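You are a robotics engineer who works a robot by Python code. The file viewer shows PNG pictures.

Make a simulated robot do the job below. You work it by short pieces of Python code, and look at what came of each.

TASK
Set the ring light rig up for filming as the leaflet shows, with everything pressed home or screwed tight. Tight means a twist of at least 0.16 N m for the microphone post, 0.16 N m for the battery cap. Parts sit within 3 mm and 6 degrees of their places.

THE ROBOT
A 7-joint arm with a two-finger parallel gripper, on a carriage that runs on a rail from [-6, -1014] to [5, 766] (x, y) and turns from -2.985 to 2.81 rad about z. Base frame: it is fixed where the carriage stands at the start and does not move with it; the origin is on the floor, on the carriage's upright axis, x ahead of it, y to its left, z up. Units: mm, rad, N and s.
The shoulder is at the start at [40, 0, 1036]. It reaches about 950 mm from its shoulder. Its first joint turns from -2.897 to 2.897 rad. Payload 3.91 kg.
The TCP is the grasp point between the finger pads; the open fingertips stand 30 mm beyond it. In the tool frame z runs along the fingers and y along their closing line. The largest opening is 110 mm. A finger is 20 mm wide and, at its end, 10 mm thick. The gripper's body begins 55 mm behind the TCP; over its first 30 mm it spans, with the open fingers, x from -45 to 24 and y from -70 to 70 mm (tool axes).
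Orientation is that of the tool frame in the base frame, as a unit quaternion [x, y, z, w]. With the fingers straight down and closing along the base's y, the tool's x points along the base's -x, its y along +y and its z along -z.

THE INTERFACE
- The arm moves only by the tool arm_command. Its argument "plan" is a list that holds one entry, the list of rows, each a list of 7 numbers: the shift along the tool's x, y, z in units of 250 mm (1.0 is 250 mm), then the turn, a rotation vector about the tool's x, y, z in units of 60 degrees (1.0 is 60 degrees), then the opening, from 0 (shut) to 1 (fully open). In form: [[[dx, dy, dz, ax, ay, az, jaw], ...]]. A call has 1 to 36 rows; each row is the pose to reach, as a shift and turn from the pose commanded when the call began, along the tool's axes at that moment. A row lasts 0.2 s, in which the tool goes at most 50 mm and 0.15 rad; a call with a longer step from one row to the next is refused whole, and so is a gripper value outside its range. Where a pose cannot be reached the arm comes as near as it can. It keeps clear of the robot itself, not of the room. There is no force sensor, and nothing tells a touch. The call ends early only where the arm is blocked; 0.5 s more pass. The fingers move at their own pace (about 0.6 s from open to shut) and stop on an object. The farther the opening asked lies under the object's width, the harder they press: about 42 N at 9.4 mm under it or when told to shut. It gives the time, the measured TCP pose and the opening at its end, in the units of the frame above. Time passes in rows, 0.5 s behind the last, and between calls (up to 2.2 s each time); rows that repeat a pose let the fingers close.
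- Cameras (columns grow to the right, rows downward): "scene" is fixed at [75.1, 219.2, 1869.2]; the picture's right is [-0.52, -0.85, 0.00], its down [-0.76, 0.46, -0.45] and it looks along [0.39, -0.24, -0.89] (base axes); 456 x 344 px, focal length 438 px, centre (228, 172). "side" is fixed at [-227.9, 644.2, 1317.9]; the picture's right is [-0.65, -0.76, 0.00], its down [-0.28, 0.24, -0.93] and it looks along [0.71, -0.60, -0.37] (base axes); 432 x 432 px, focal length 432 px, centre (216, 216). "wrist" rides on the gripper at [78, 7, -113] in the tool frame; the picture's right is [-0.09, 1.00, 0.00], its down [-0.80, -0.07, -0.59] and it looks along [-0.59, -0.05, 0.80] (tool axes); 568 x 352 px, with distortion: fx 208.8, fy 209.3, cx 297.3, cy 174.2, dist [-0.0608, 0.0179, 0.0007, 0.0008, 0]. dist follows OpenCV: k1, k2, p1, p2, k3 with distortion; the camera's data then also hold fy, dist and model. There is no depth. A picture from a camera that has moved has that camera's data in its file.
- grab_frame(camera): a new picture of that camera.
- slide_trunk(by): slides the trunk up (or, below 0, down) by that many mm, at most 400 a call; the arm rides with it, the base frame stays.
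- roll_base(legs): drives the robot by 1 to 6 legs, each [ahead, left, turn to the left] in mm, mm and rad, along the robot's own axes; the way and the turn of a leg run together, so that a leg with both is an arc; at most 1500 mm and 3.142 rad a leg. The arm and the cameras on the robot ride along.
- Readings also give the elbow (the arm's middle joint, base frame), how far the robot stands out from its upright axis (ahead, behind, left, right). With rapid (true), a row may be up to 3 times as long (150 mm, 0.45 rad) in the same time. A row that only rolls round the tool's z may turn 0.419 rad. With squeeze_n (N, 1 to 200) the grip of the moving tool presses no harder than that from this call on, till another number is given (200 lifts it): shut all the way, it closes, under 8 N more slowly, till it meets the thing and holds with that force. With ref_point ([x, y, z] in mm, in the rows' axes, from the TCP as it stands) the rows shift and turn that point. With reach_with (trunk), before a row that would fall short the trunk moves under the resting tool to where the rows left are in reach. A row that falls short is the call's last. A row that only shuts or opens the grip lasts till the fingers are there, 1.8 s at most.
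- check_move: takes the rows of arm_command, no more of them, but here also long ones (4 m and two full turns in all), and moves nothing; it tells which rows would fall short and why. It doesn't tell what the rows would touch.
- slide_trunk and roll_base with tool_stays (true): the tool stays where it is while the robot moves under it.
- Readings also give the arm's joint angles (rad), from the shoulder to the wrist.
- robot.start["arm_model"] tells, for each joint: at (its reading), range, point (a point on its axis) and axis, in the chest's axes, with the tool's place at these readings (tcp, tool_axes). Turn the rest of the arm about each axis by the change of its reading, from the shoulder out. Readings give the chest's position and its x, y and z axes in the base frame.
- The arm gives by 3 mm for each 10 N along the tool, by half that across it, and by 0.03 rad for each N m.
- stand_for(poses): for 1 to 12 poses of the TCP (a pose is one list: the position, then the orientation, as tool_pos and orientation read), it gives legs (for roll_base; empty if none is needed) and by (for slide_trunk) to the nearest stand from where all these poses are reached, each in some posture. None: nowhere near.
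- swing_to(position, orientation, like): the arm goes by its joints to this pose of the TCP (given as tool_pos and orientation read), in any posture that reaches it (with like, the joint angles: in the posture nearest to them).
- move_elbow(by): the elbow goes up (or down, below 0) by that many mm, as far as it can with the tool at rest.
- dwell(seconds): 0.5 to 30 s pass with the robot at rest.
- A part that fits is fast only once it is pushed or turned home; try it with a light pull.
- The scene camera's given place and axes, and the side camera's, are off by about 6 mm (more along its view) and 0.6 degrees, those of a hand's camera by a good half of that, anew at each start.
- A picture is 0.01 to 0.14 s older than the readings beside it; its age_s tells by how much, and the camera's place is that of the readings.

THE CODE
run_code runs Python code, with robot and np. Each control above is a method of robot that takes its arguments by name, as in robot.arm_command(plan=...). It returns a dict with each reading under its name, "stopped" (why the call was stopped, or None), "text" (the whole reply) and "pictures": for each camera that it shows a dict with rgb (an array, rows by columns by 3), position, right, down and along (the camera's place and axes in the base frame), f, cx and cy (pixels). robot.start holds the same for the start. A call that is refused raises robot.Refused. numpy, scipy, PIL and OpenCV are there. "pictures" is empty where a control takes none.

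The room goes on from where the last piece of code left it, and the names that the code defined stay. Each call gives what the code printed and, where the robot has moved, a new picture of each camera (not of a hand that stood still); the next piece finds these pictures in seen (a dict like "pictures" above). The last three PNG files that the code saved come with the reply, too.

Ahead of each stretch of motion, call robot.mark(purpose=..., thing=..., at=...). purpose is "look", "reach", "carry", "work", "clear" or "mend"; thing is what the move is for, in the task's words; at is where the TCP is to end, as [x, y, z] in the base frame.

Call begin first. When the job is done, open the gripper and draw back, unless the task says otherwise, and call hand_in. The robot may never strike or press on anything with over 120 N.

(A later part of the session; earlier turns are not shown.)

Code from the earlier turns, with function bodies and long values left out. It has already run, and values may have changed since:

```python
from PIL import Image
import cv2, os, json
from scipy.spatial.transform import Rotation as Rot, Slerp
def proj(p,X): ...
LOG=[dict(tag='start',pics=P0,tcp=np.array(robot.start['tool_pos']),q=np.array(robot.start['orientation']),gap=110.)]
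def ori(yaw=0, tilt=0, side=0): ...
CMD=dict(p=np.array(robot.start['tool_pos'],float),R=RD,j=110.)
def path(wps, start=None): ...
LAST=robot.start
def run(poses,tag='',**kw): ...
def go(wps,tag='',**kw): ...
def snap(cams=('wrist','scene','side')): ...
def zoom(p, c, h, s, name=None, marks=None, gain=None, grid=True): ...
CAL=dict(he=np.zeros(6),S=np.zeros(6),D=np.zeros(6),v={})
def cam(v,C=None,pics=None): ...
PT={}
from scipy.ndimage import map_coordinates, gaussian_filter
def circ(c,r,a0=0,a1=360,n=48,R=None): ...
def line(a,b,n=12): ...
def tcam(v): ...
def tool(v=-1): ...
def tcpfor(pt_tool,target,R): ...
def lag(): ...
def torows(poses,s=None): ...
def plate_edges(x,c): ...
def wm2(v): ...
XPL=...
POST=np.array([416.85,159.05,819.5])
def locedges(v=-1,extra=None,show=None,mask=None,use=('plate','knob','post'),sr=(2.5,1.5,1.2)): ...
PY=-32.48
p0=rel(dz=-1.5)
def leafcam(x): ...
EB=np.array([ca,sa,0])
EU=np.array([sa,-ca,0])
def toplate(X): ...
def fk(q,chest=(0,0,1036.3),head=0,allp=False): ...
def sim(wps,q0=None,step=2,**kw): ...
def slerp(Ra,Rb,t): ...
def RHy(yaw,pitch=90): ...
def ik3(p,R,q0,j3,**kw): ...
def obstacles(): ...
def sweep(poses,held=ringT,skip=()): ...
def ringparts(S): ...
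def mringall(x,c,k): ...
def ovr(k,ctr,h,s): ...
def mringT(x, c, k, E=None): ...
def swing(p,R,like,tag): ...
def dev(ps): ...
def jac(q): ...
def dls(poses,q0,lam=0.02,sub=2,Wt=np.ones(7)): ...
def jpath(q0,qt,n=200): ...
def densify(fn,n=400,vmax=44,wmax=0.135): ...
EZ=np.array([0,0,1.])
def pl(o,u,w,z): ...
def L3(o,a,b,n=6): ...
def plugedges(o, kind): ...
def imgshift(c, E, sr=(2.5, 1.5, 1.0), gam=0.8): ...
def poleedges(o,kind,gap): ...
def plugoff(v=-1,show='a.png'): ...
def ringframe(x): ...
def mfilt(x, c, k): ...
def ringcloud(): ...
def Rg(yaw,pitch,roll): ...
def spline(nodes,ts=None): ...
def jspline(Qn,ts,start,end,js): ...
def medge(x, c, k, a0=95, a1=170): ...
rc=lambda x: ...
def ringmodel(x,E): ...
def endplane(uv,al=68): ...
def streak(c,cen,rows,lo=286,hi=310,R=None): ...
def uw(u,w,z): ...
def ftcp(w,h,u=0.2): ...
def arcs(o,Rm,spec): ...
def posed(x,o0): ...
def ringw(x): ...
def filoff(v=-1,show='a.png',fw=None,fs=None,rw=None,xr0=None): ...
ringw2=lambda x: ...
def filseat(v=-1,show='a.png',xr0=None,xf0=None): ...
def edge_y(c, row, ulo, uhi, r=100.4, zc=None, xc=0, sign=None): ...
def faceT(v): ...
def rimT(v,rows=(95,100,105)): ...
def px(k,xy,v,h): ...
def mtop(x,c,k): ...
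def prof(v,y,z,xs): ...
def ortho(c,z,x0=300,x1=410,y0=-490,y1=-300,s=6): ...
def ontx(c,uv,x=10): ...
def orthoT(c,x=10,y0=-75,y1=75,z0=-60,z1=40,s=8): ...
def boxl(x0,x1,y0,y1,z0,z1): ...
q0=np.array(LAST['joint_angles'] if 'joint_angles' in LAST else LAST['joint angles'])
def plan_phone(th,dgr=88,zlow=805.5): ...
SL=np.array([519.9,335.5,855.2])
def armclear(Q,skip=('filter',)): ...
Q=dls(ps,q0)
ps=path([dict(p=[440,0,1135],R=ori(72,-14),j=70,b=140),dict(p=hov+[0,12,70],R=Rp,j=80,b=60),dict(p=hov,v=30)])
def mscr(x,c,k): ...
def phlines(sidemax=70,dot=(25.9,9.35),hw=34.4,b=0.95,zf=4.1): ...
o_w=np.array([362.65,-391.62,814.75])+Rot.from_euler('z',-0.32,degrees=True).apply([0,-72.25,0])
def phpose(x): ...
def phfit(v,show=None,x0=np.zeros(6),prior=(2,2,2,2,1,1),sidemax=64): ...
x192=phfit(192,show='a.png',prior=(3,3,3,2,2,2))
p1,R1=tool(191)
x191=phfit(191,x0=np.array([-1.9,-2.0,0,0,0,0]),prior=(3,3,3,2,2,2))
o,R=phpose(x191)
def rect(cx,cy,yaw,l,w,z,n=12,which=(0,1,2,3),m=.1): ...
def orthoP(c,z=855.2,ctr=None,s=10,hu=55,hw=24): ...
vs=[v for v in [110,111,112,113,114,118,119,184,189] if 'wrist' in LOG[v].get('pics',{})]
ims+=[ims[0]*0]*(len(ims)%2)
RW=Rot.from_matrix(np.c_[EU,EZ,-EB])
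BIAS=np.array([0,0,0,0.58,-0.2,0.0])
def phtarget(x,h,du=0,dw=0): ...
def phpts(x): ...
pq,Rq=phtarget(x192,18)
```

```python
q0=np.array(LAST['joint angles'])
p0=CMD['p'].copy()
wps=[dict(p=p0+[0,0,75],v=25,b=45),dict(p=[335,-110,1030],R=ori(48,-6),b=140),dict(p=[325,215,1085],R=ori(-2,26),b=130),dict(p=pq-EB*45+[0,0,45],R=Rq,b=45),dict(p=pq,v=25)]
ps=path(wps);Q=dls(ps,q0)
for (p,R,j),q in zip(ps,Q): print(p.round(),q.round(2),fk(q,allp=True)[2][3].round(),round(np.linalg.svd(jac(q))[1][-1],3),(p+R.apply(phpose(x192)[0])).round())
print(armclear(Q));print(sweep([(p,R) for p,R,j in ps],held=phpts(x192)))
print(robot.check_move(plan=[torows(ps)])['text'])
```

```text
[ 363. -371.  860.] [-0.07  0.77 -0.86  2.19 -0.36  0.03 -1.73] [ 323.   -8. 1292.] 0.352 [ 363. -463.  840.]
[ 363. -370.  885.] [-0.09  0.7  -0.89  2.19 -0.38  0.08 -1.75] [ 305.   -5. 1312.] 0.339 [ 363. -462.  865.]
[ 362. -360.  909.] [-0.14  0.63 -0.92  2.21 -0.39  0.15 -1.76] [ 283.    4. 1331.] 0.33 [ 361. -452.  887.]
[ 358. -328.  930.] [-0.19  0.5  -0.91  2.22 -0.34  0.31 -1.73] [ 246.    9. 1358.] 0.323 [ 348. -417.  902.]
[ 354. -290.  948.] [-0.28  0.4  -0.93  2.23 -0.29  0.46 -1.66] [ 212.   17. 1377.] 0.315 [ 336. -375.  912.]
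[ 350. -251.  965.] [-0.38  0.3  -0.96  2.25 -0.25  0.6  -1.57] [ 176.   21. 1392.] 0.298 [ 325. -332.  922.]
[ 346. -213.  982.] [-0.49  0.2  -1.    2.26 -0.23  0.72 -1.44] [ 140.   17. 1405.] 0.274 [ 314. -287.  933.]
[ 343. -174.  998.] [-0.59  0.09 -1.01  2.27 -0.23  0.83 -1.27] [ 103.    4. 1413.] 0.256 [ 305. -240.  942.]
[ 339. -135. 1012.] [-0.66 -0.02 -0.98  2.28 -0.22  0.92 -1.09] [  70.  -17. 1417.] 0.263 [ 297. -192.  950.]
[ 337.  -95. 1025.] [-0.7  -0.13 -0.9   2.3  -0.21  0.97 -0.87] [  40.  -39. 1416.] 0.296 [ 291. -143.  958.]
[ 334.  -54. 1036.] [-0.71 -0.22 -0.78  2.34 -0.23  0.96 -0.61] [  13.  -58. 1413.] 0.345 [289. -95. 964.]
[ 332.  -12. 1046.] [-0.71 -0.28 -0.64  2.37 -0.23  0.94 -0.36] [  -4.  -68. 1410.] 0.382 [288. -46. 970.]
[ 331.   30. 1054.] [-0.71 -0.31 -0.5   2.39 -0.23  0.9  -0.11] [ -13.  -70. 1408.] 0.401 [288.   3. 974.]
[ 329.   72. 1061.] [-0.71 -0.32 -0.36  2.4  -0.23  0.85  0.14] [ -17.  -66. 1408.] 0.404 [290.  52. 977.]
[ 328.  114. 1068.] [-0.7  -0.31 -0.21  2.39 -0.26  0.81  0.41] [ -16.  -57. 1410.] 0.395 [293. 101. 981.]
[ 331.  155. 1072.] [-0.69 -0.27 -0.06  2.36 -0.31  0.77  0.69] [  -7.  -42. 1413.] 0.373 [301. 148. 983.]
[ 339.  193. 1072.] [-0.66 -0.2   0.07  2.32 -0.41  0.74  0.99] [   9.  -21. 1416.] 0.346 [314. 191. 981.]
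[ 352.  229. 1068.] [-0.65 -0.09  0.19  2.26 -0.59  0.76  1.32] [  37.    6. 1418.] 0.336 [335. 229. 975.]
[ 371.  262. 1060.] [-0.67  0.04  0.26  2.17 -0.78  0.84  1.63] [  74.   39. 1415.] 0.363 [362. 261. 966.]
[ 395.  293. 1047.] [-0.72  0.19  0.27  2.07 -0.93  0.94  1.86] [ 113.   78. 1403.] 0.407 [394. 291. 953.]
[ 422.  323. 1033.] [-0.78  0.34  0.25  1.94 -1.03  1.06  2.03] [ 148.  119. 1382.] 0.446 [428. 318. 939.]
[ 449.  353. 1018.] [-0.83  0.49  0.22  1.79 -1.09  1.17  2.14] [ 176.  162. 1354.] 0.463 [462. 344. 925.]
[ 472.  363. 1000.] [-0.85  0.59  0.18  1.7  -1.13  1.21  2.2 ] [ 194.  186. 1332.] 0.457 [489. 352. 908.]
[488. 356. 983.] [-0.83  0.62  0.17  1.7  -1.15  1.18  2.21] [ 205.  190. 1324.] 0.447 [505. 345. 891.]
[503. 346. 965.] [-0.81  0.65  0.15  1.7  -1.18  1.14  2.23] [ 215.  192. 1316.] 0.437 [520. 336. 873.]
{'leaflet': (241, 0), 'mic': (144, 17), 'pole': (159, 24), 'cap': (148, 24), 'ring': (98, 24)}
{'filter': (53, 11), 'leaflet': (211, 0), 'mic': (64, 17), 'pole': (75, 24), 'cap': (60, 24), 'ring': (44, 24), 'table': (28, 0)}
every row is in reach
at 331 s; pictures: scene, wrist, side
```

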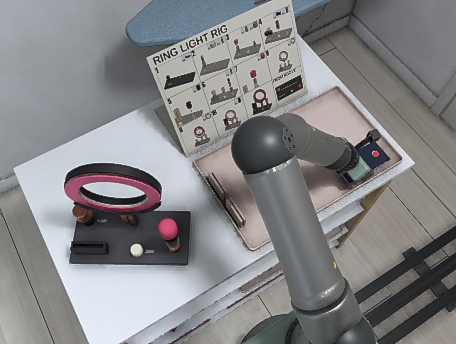

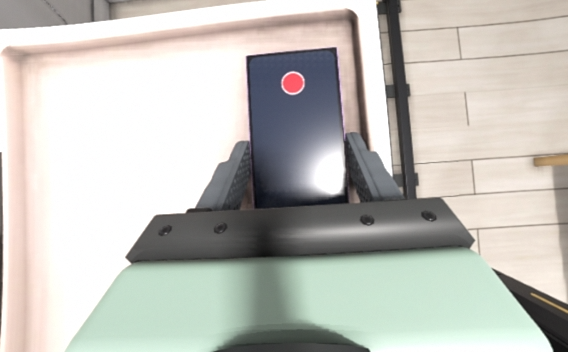

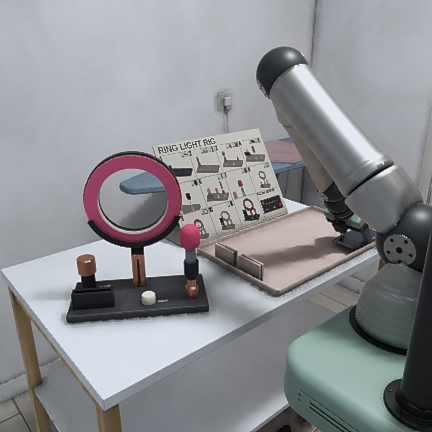

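```python
wps=[dict(p=p0+[0,0,75],v=22,b=45),dict(p=[355,-110,1050],R=ori(48,-6),b=140),dict(p=[338,220,1105],R=ori(-2,26),b=130),dict(p=pq-EB*35+[0,0,45],R=Rq,b=45),dict(p=pq,v=20)]
ps=path(wps);s=sweep([(p,R) for p,R,j in ps],held=phpts(x192));print(s)
if s['mic'][0]>50:
    robot.mark(purpose='carry',thing='phone',at=list(map(float,pq-[0,0,38.6])))
    run(ps,'phone hover slot');P=snap()
    xh=phfit(len(LOG)-1,x0=x192,prior=(3,3,3,3,2,2))
    c=cam(-1);pt,Rt=tool();o,R=phpose(xh-BIAS);print('bottom',toplate(pt+Rt.apply(o))-toplate(SL),(RW.inv()*Rt*R).as_rotvec(degrees=True))
    Image.fromarray(zoom(c,(290,90),(110,90),7,gain=0.7,marks=[np.vstack([proj(c,l) for l in rect(*SL[:2],PY,82,23.4,855.2)+rect(*SL[:2],PY,72.8,9,855.2)])])).save('a.png')
    Image.fromarray(zoom(cam('D',pics=P),(100,255),60,10,gain=0.7)).save('b.png')
```

```text
{'filter': (57, 11), 'leaflet': (210, 0), 'mic': (59, 18), 'pole': (75, 25), 'cap': (60, 25), 'ring': (44, 25), 'table': (24, 0)}
[193] phone hover slot t=336.9 tcp=[504.8 345.5 964.1] err=[ 1.997 -0.933 -1.267] rerr(deg)=[ 0.015 -0.07  -0.021] gap=70.4 stopped=None J=[-0.897, 0.649, 0.033, 1.702, -1.129, 1.082, 2.211]
fit [ 0.179 -1.22   1.185  0.504  2.171  0.076] sd [0.081 0.131 0.244 0.321 0.377 0.131] n [78] med px 0.11
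bottom [[-0.537  1.073 16.73 ]] [-0.067  2.41  -0.046]
at 337 s; pictures: scene, wrist, side, a.png, b.png
```

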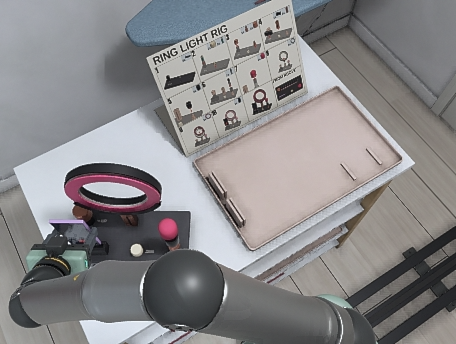

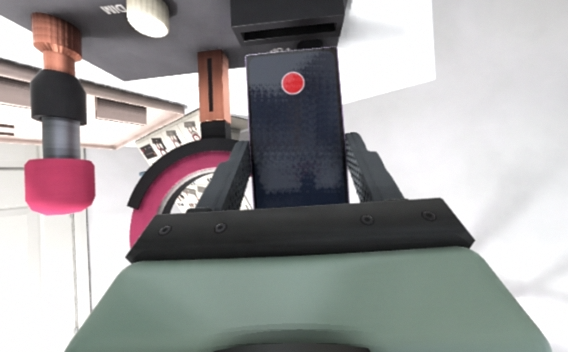

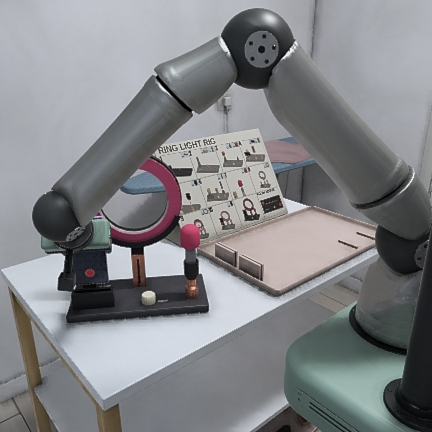

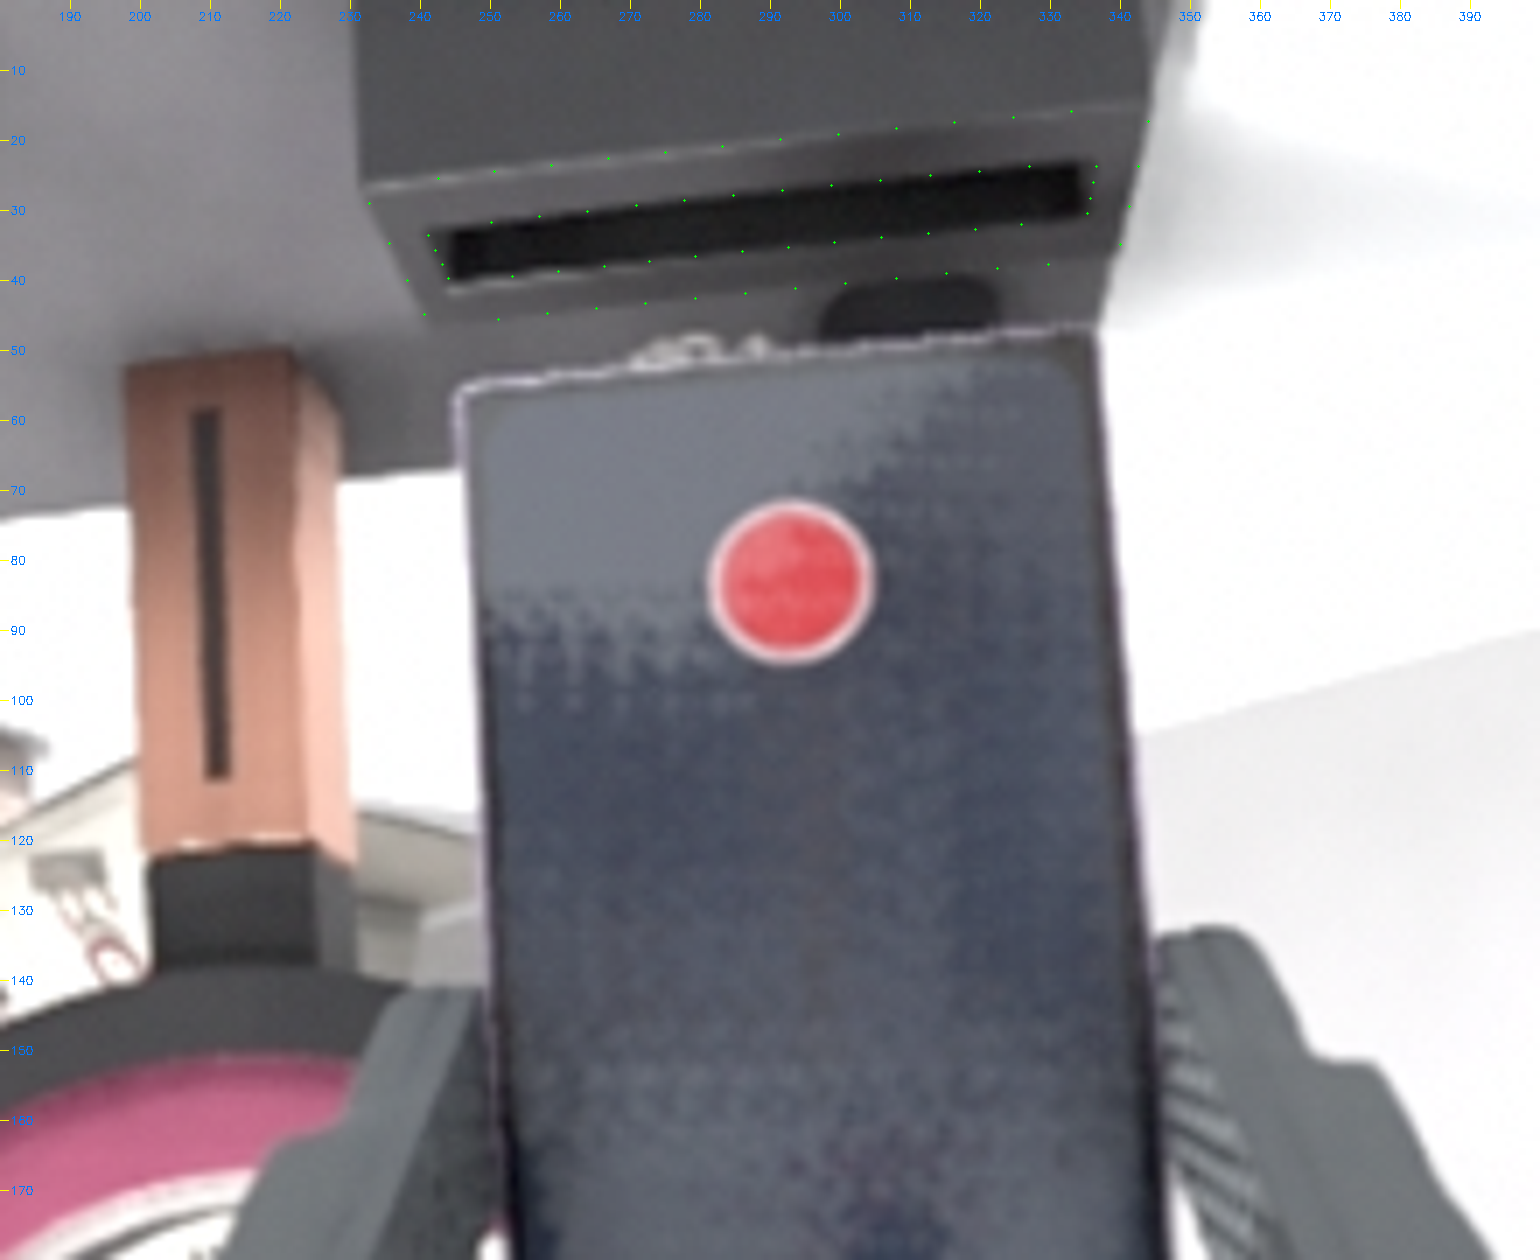

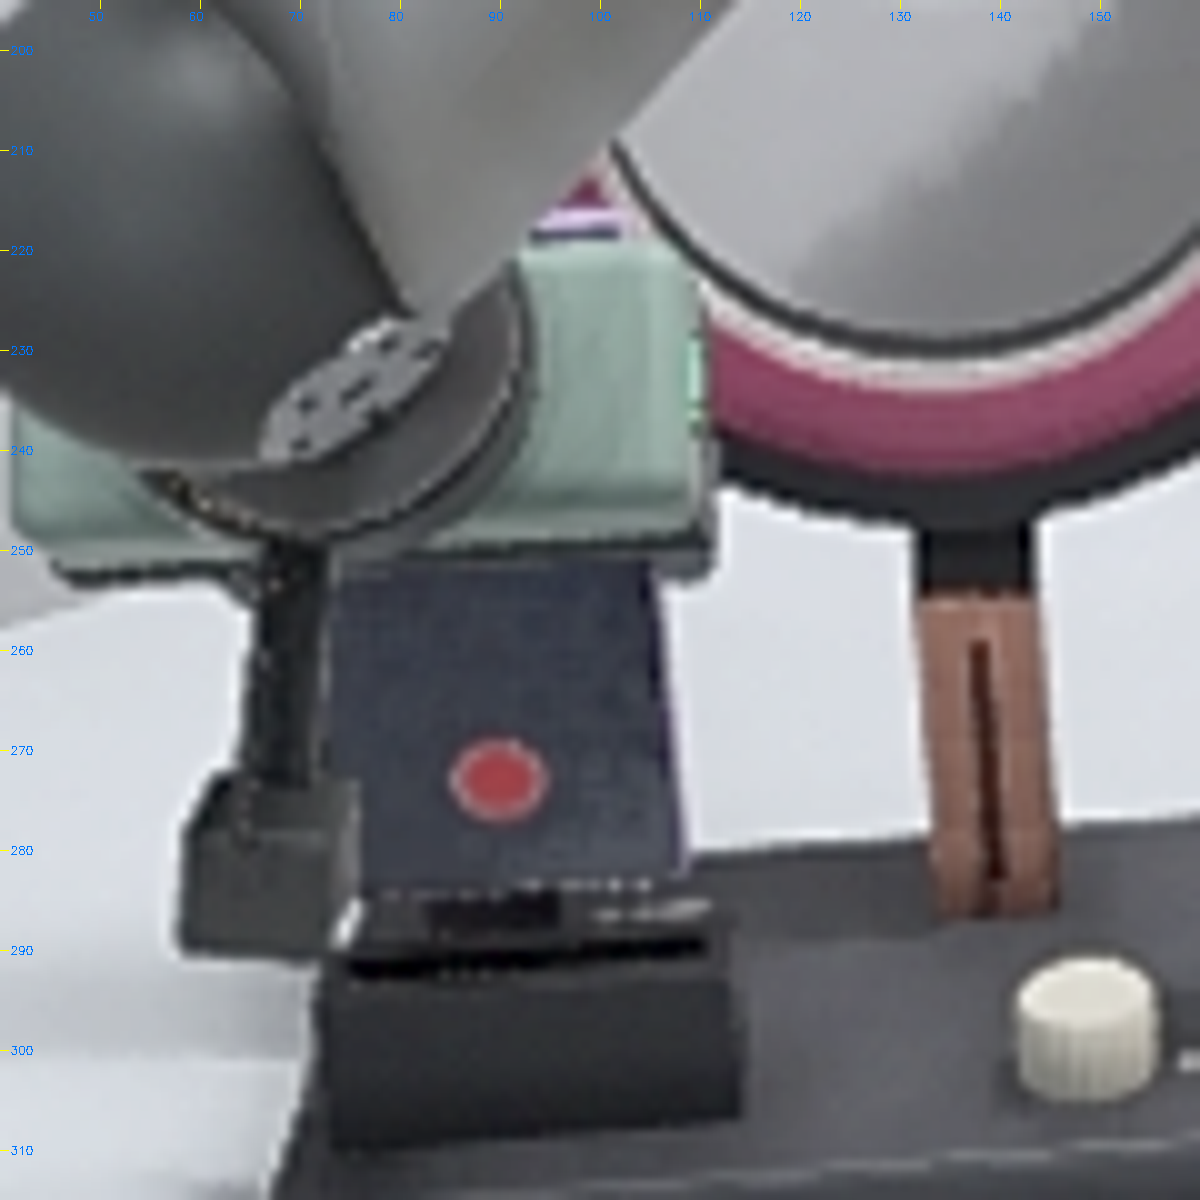

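```python
def dotc(v):
    a=LOG[v]['pics']['wrist']['rgb'].astype(float)[60:106,270:316];r=a[...,0]-a[...,2]
    m=np.clip((r-r.max()*0.2)/(r.max()*0.4),0,1);Y,X=np.mgrid[60:106,270:316]+.5
    return np.array([(m*X).sum()/m.sum(),(m*Y).sum()/m.sum(),np.sqrt(m.sum()/np.pi)])
print(dotc(192),dotc(193))
Image.fromarray(np.hstack([zoom(cam(v),(293,90),(56,60),8,gain=0.7) for v in (192,193)])).save('a.png')
```

```text
[293.002  83.117  10.112] [293.054  83.231  10.262]
at 337 s; pictures: a.png
```

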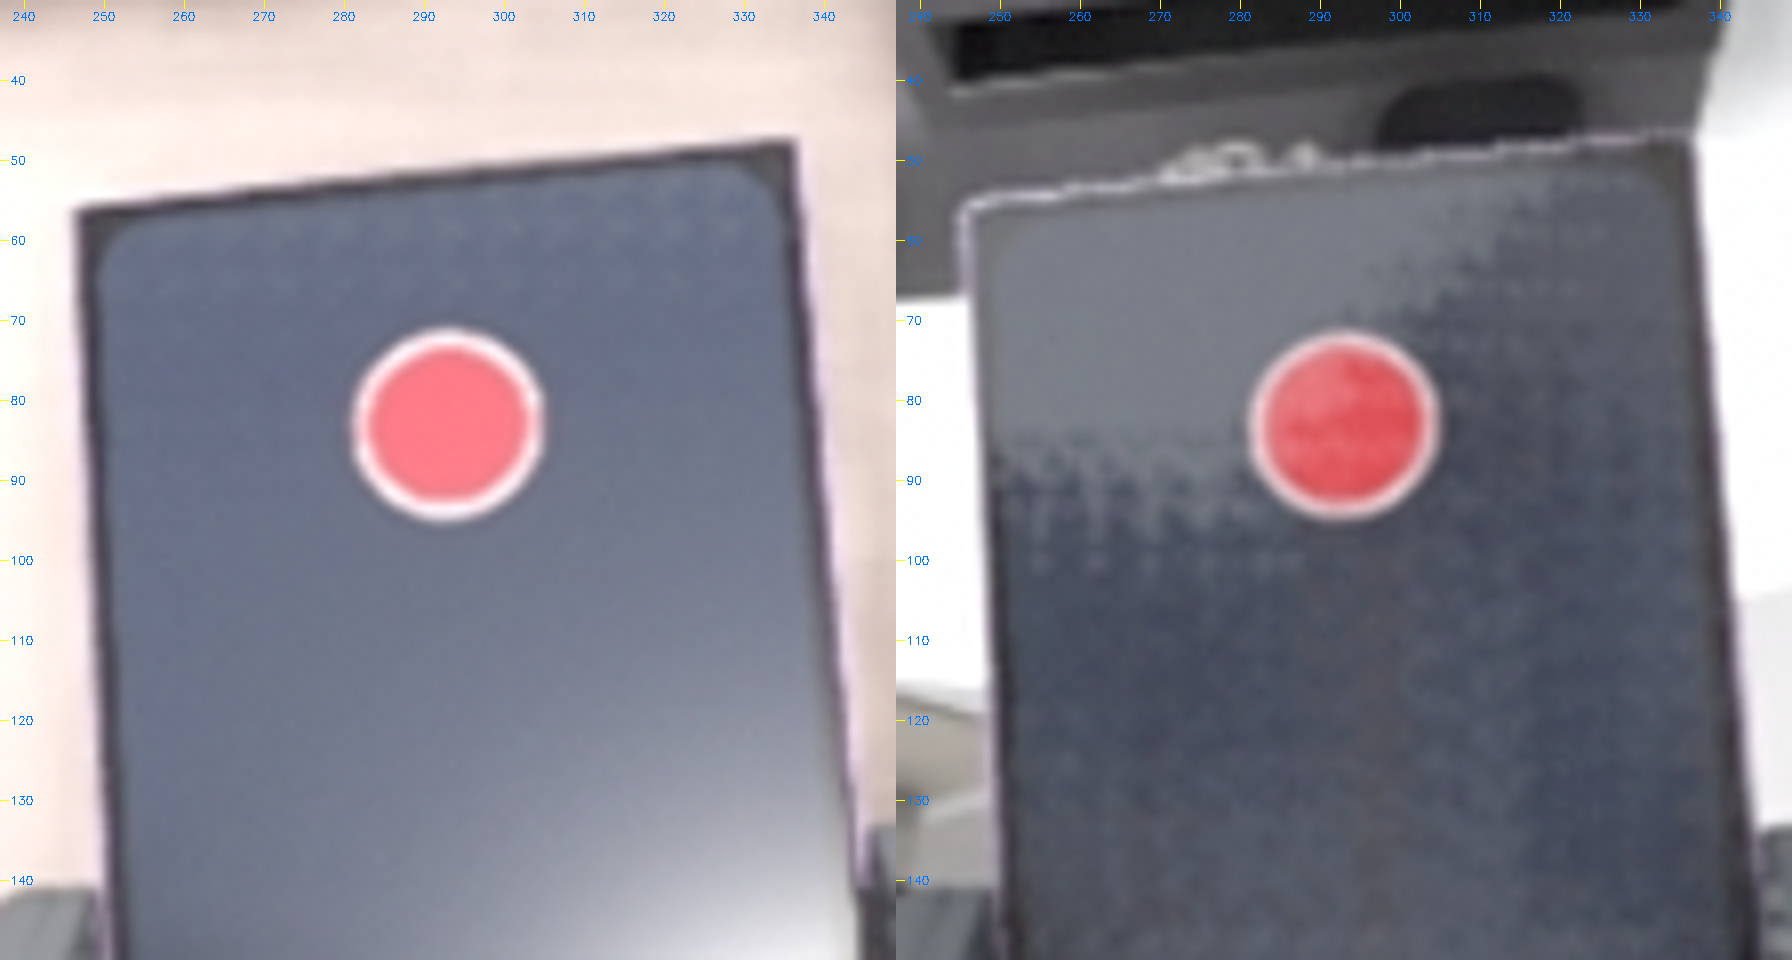

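```python
def Sp(u,w,z=855.2): return np.array([SL[0],SL[1],z])+u*EU+w*EB
def crad_edges(c,slot=True,back=True):
    L=[]
    if slot: L+=[line(Sp(-32,-4.5),Sp(32,-4.5),24)]
    if back: L+=[line(Sp(-32,4.5),Sp(32,4.5),24)]
    L+=[line(Sp(-41,-10),Sp(-41,10),8),line(Sp(-41,-11.7,853),Sp(-41,-11.7,838),8),line(Sp(41,-11.7,853),Sp(41,-11.7,838),10),line(Sp(41,-10),Sp(41,10),8),line(Sp(-39,-11.7),Sp(0,-11.7),8)][:4]
    return L
def phrel(v=-1,x=None):
    x=x192 if x is None else x
    pt,Rt=tool(v);o,R=phpose(x-BIAS);d=pt+Rt.apply(o)-SL
    return np.array([d@EU,d@EB,d[2]]).round(2),(RW.inv()*Rt*R).as_rotvec(degrees=True).round(2)
CAL['v'].pop(193,None);print('raw',phrel(193))
x=locedges(193,extra=crad_edges,use=(),show='a.png',mask=np.ones((352,568)),sr=(1.5,1.2));print(phrel(193))
c=cam(193)
M=[np.vstack([proj(c,l) for l in plate_edges(XPL,c)]),proj(c,circ(PT['knob'],13.15,0,360,40)),proj(c,circ(POST,13.3,0,360,40)),np.vstack([proj(c,l) for l in rect(*SL[:2],PY,82,23.4,855.2,m=0)+rect(*SL[:2],PY,72.8,9,855.2,m=0)])]
Image.fromarray(zoom(c,(190,50),(180,50),5,gain=0.7,marks=M)).save('b.png')
```

```text
raw (array([-0.58,  2.26, 16.43]), array([ 0.06, -0.02, -0.06]))
fit [ 0.573 -0.268 -0.433 -0.    -0.017 -0.008] sd [0.183 0.156 0.139 0.048 0.055 0.058] n [77] med px 0.1
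(array([-0.67,  2.91, 16.  ]), array([ 0.07, -0.03, -0.07]))
at 337 s; pictures: a.png, b.png
```

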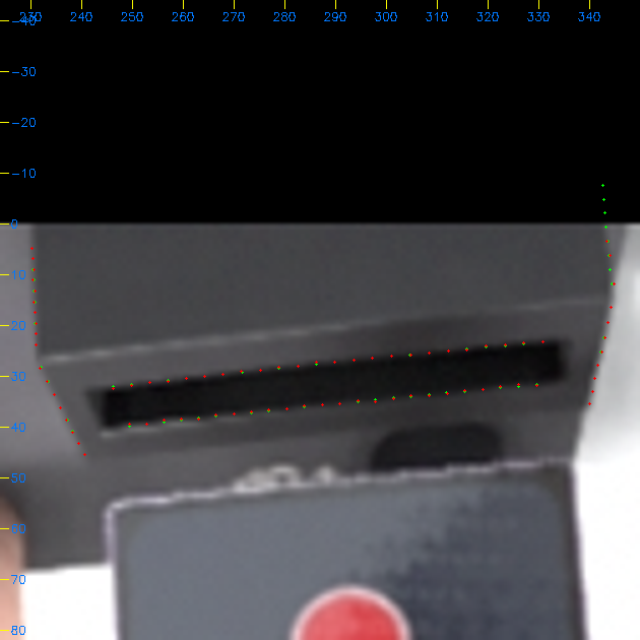

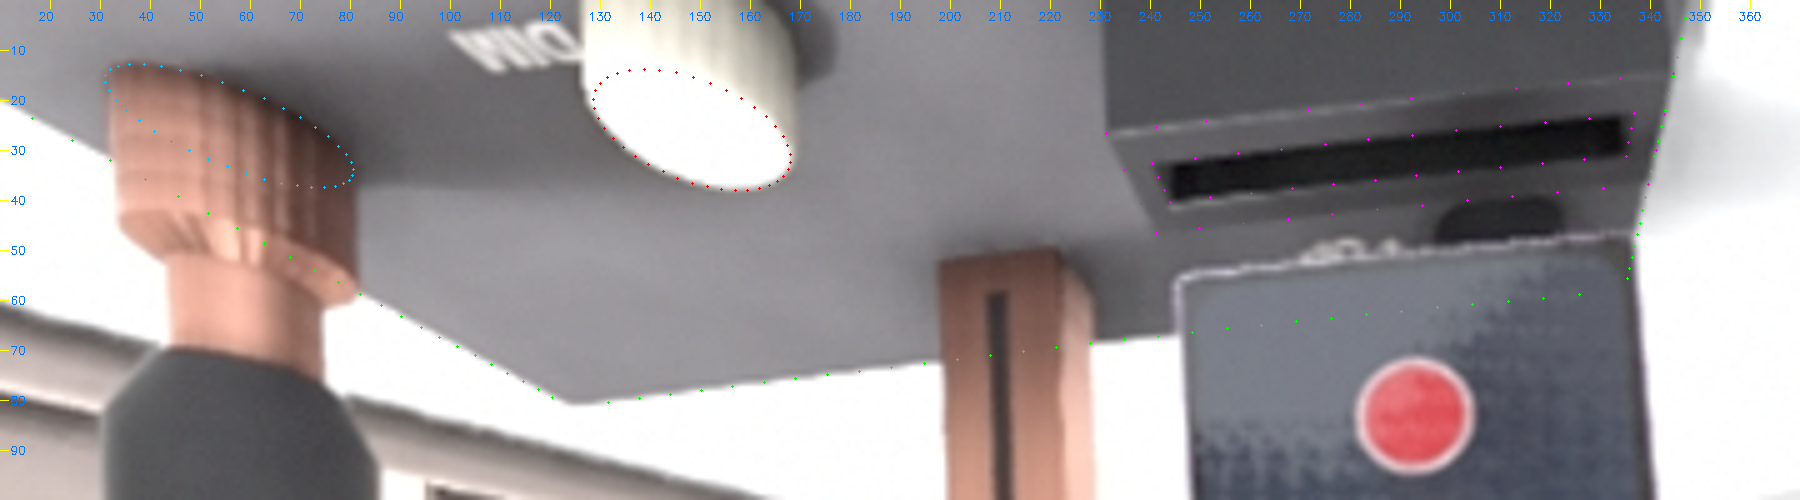

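```python
go([dict(p=CMD['p']+0.6*EU-2.3*EB+[0,0,-12.6],v=7)],'phone tip');snap()
v=len(LOG)-1;print('raw',phrel(v),dotc(v))
mk_=np.ones((352,568));
def ce2(c): return crad_edges(c,back=False)+[l for l in plate_edges(XPL,c)]
def pmask(v):
    m=wm2(v).copy();o,R=phpose(x192-BIAS);uv=proj(tcam(v),o+R.apply([[-37.5,-1.2,4],[37.5,-1.2,4],[37.5,144,4],[-37.5,144,4]]))
    m=np.ascontiguousarray(m).astype(np.uint8);cv2.fillPoly(m,[uv.round().astype(np.int32)],0);return m
x=locedges(v,extra=lambda c:crad_edges(c,back=False),use=('knob',),mask=pmask(v),sr=(1.5,1.2));print(phrel(v))
c=cam(v)
M=[np.vstack([proj(c,l) for l in plate_edges(XPL,c)]),proj(c,circ(PT['knob'],13.15,0,360,40)),proj(c,circ(POST,13.3,0,360,40)),np.vstack([proj(c,l) for l in rect(*SL[:2],PY,82,23.4,855.2,m=0)+rect(*SL[:2],PY,72.8,9,855.2,m=0)])]
Image.fromarray(np.vstack([zoom(c,(190,60),(180,60),5,gain=0.7,marks=M),zoom(c,(290,48),(60,30),15,gain=0.7)])).save('a.png')
```

```text
[194] phone tip t=337.7 tcp=[501.6 346.1 951.8] err=[ 1.06  -1.062 -0.967] rerr(deg)=[ 0.015 -0.07  -0.021] gap=70.4 stopped=None J=[-0.904, 0.665, 0.03, 1.714, -1.138, 1.07, 2.239]
raw (array([ 1.27, -1.13,  4.31]), array([ 0.01, -0.03,  0.03])) [293.071  83.257  10.209]
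fit [ 1.167 -0.283 -0.313  0.01  -0.023  0.007] sd [0.168 0.114 0.095 0.04  0.058 0.05 ] n [76] med px 0.08
(array([0.84, 0.03, 4.  ]), array([ 0.02, -0.03,  0.  ]))
at 338 s; pictures: scene, wrist, side, a.png
```

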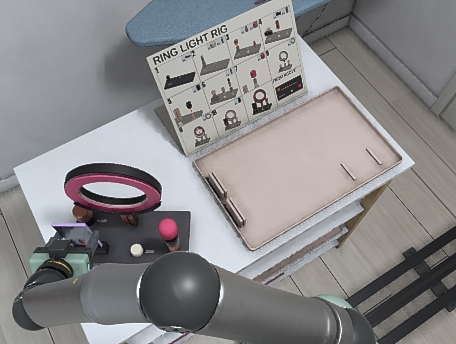

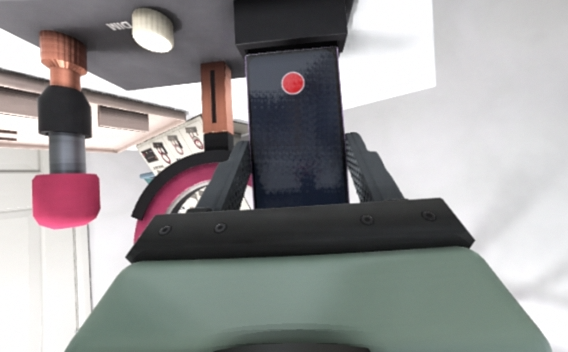

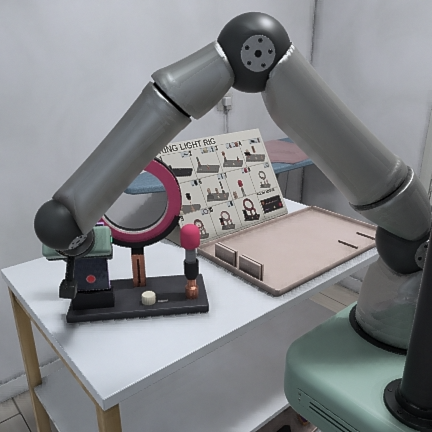

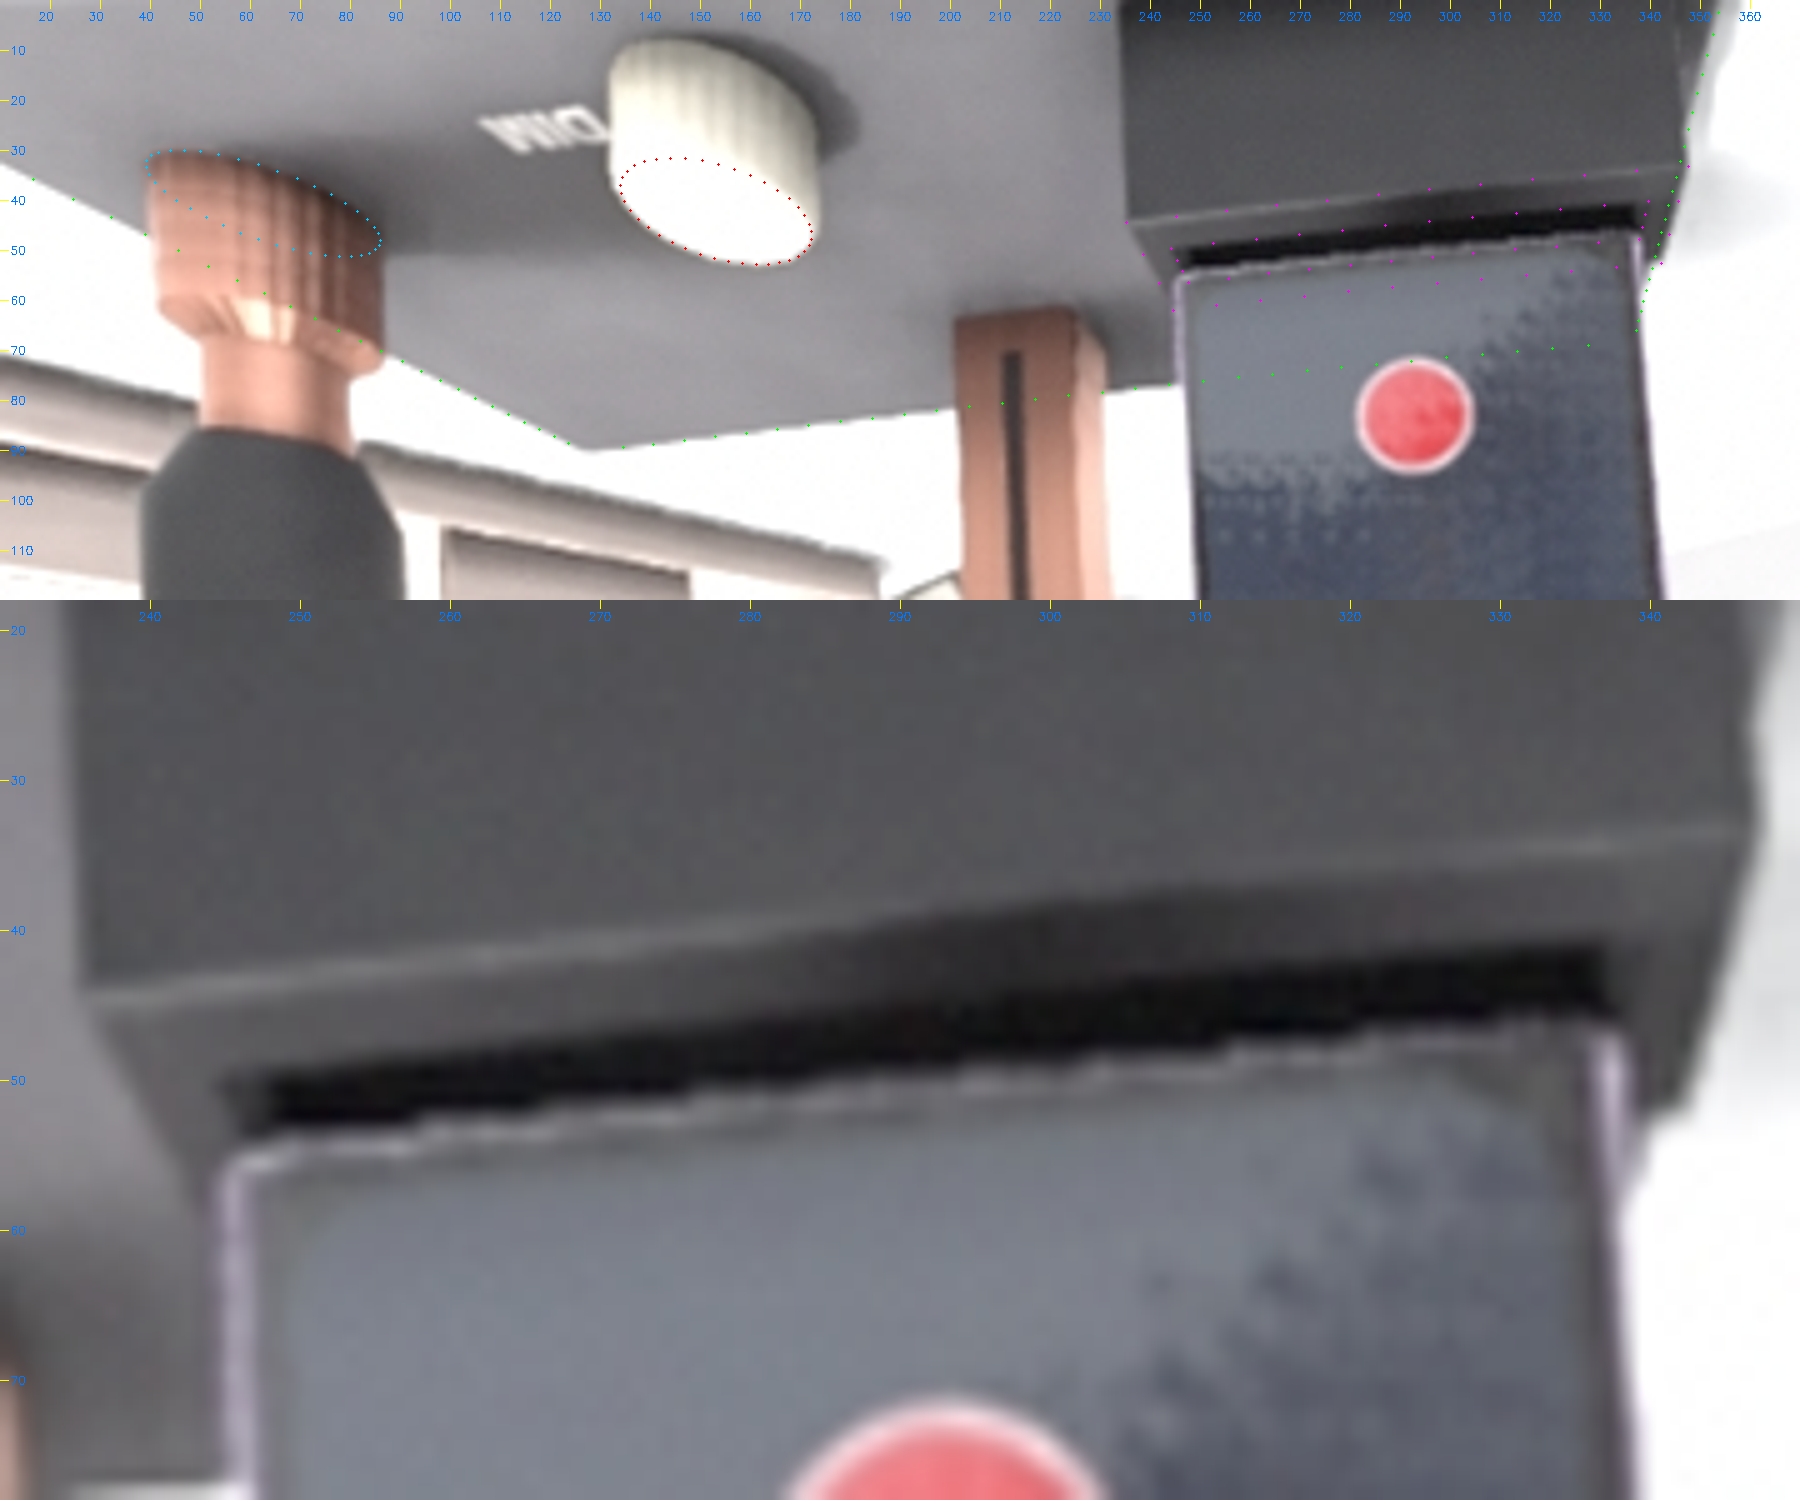

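```python
def ph_state(tag=''):
    snap();v=len(LOG)-1
    locedges(v,extra=lambda c:crad_edges(c,back=False,slot=phrel(v)[0][2]>2.5),use=('knob','post','plate'),mask=pmask(v),sr=(2,1.5,1.2))
    print('phone',phrel(v),'dot',dotc(v),'lag u,w,z',np.round([lag()@EU,lag()@EB,lag()[2]],2))
    c=cam(v);Image.fromarray(zoom(c,(290,70),(70,50),11,gain=0.7)).save('a.png')
go([dict(p=CMD['p']-0.7*EU+[0,0,-2],v=3,b=1),dict(p=CMD['p']-0.7*EU+[0,0,-9],v=3)],'phone in');ph_state()
```

```text
[195] phone in t=338.6 tcp=[501.5 347.  947.5] err=[ 0.584 -0.753  3.733] rerr(deg)=[-0.21  -0.487  0.204] gap=70.4 stopped=None J=[-0.911, 0.679, 0.026, 1.709, -1.143, 1.073, 2.25]
fit [ 0.522  0.042 -0.257  0.085  0.237  0.008] sd [0.193 0.128 0.129 0.044 0.078 0.044] n [107] med px 0.11
phone (array([-0.13, -1.13, -0.05]), array([0.21, 0.07, 0.03])) dot [293.073  83.29   10.207] lag u,w,z [0.32 0.9  3.73]
at 339 s; pictures: scene, wrist, side, a.png
```

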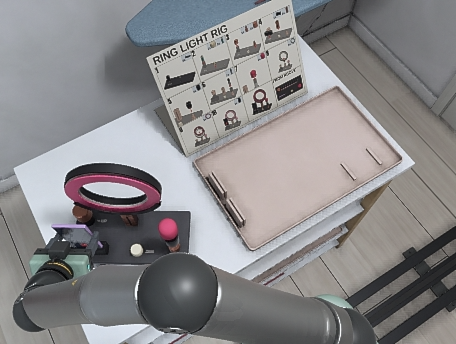

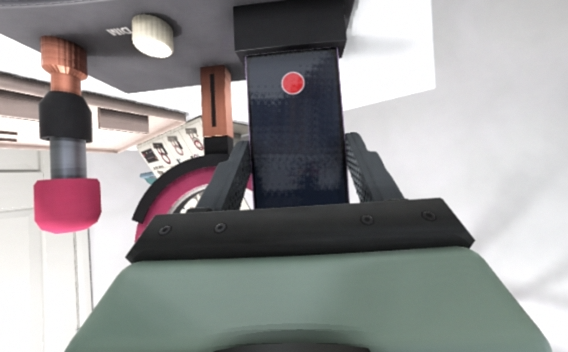

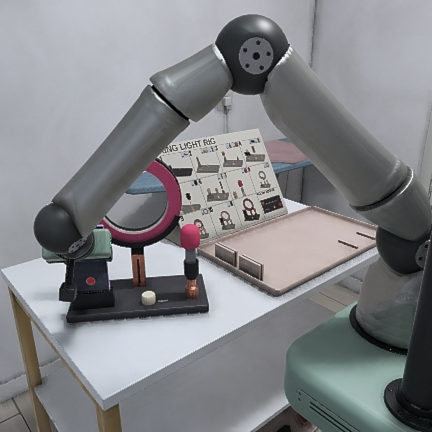

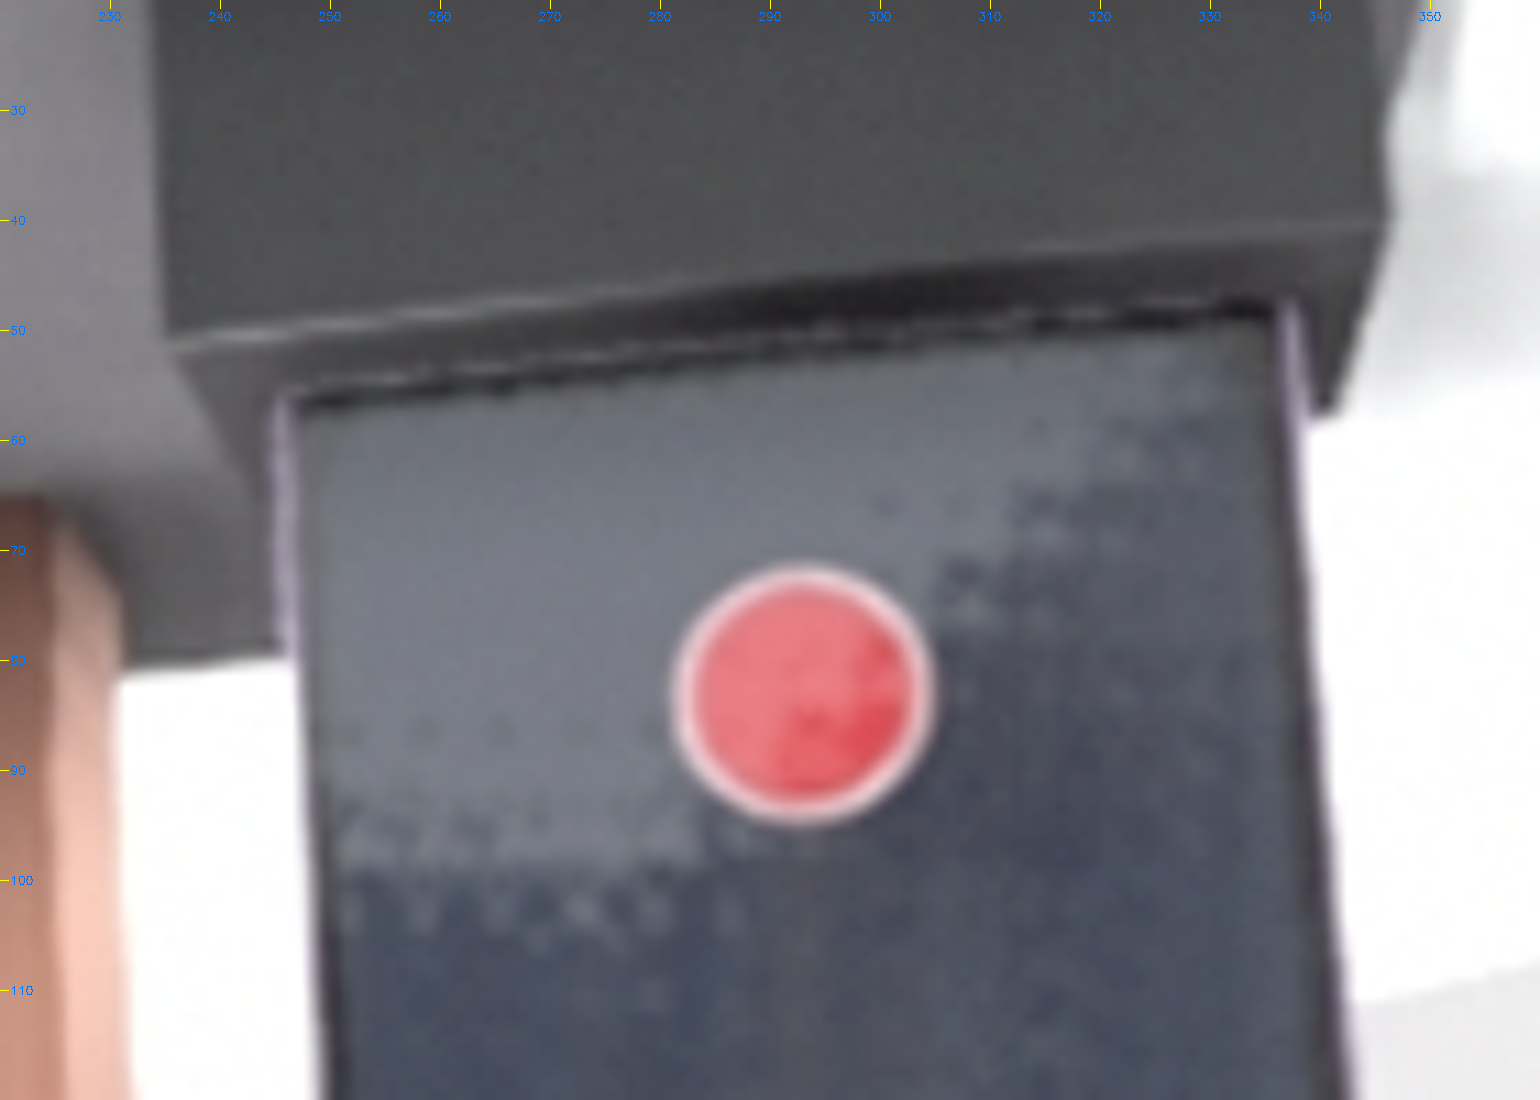

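```python
def colprof(v,xs=(256,330),ys=np.arange(36,66,0.25)):
    # profile across the slanted edge, aligned to the phone's bottom edge
    a=LOG[v]['pics']['wrist']['rgb'].astype(float).mean(2);tc=tcam(v);o,R=phpose(x192-BIAS)
    e=proj(tc,o+R.apply([[u,0,4] for u in np.linspace(-28,28,60)]))
    ds=np.arange(-16,8,0.25)
    return ds,np.array([map_coordinates(a,[e[:,1]+d-.5,e[:,0]-.5],order=3).mean() for d in ds]),e
for v in (192,193,194,195):
    ds,pf,e=colprof(v);c=cam(v)
    def off(w,z=855.2):
        q=proj(c,line(Sp(-28,w,z),Sp(28,w,z),60));o_=np.argsort(q[:,0]);return round(float(np.mean(np.interp(e[10:-10,0],q[o_,0],q[o_,1])-e[10:-10,1])),2)
    print(v,'pred front edge',off(-11.7),'slot front',off(-4.5),'slot back',off(4.5))
    print(' '.join(f'{d:.1f}:{p:.0f}' for d,p in zip(ds[::2],pf[::2])))
Image.fromarray(np.vstack([np.hstack([zoom(cam(v),(248,53),(16,11),26,gain=0.6),zoom(cam(v),(335,46),(16,11),26,gain=0.6)]) for v in (193,194,195)])).save('a.png')
```

```text
192 pred front edge 56824.82 slot front 54589.07 slot back 51945.82
-16.0:215 -15.5:216 -15.0:216 -14.5:216 -14.0:217 -13.5:217 -13.0:218 -12.5:219 -12.0:221 -11.5:222 -11.0:223 -10.5:224 -10.0:226 -9.5:227 -9.0:229 -8.5:229 -8.0:230 -7.5:230 -7.0:231 -6.5:231 -6.0:232 -5.5:232 -5.0:233 -4.5:233 -4.0:233 -3.5:232 -3.0:232 -2.5:232 -2.0:232 -1.5:233 -1.0:235 -0.5:237 0.0:229 0.5:199 1.0:151 1.5:101 2.0:67 2.5:54 3.0:58 3.5:69 4.0:79 4.5:86 5.0:89 5.5:89 6.0:89 6.5:89 7.0:88 7.5:88
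193 pred front edge -30.32 slot front -23.05 slot back -14.84
-16.0:13 -15.5:17 -15.0:26 -14.5:36 -14.0:44 -13.5:46 -13.0:44 -12.5:41 -12.0:40 -11.5:40 -11.0:40 -10.5:41 -10.0:42 -9.5:43 -9.0:46 -8.5:48 -8.0:49 -7.5:49 -7.0:48 -6.5:48 -6.0:47 -5.5:47 -5.0:47 -4.5:47 -4.0:48 -3.5:51 -3.0:55 -2.5:58 -2.0:59 -1.5:61 -1.0:69 -0.5:86 0.0:108 0.5:120 1.0:112 1.5:93 2.0:80 2.5:76 3.0:79 3.5:83 4.0:87 4.5:89 5.0:90 5.5:91 6.0:90 6.5:90 7.0:89 7.5:89
194 pred front edge -11.82 slot front -5.44 slot back 1.78
-16.0:55 -15.5:55 -15.0:55 -14.5:55 -14.0:55 -13.5:55 -13.0:57 -12.5:60 -12.0:62 -11.5:61 -11.0:55 -10.5:48 -10.0:42 -9.5:39 -9.0:38 -8.5:38 -8.0:38 -7.5:38 -7.0:38 -6.5:36 -6.0:31 -5.5:23 -5.0:15 -4.5:10 -4.0:8 -3.5:8 -3.0:8 -2.5:7 -2.0:6 -1.5:10 -1.0:22 -0.5:43 0.0:65 0.5:80 1.0:79 1.5:71 2.0:67 2.5:69 3.0:74 3.5:79 4.0:84 4.5:87 5.0:89 5.5:90 6.0:91 6.5:92 7.0:92 7.5:92
195 pred front edge -5.44 slot front 0.6 slot back 7.44
-16.0:49 -15.5:49 -15.0:49 -14.5:49 -14.0:49 -13.5:49 -13.0:49 -12.5:49 -12.0:49 -11.5:49 -11.0:49 -10.5:50 -10.0:50 -9.5:50 -9.0:50 -8.5:50 -8.0:50 -7.5:50 -7.0:51 -6.5:52 -6.0:56 -5.5:59 -5.0:56 -4.5:48 -4.0:38 -3.5:31 -3.0:28 -2.5:27 -2.0:27 -1.5:26 -1.0:27 -0.5:32 0.0:40 0.5:44 1.0:40 1.5:32 2.0:29 2.5:35 3.0:46 3.5:58 4.0:67 4.5:73 5.0:76 5.5:77 6.0:78 6.5:78 7.0:79 7.5:79
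at 339 s; pictures: a.png
```

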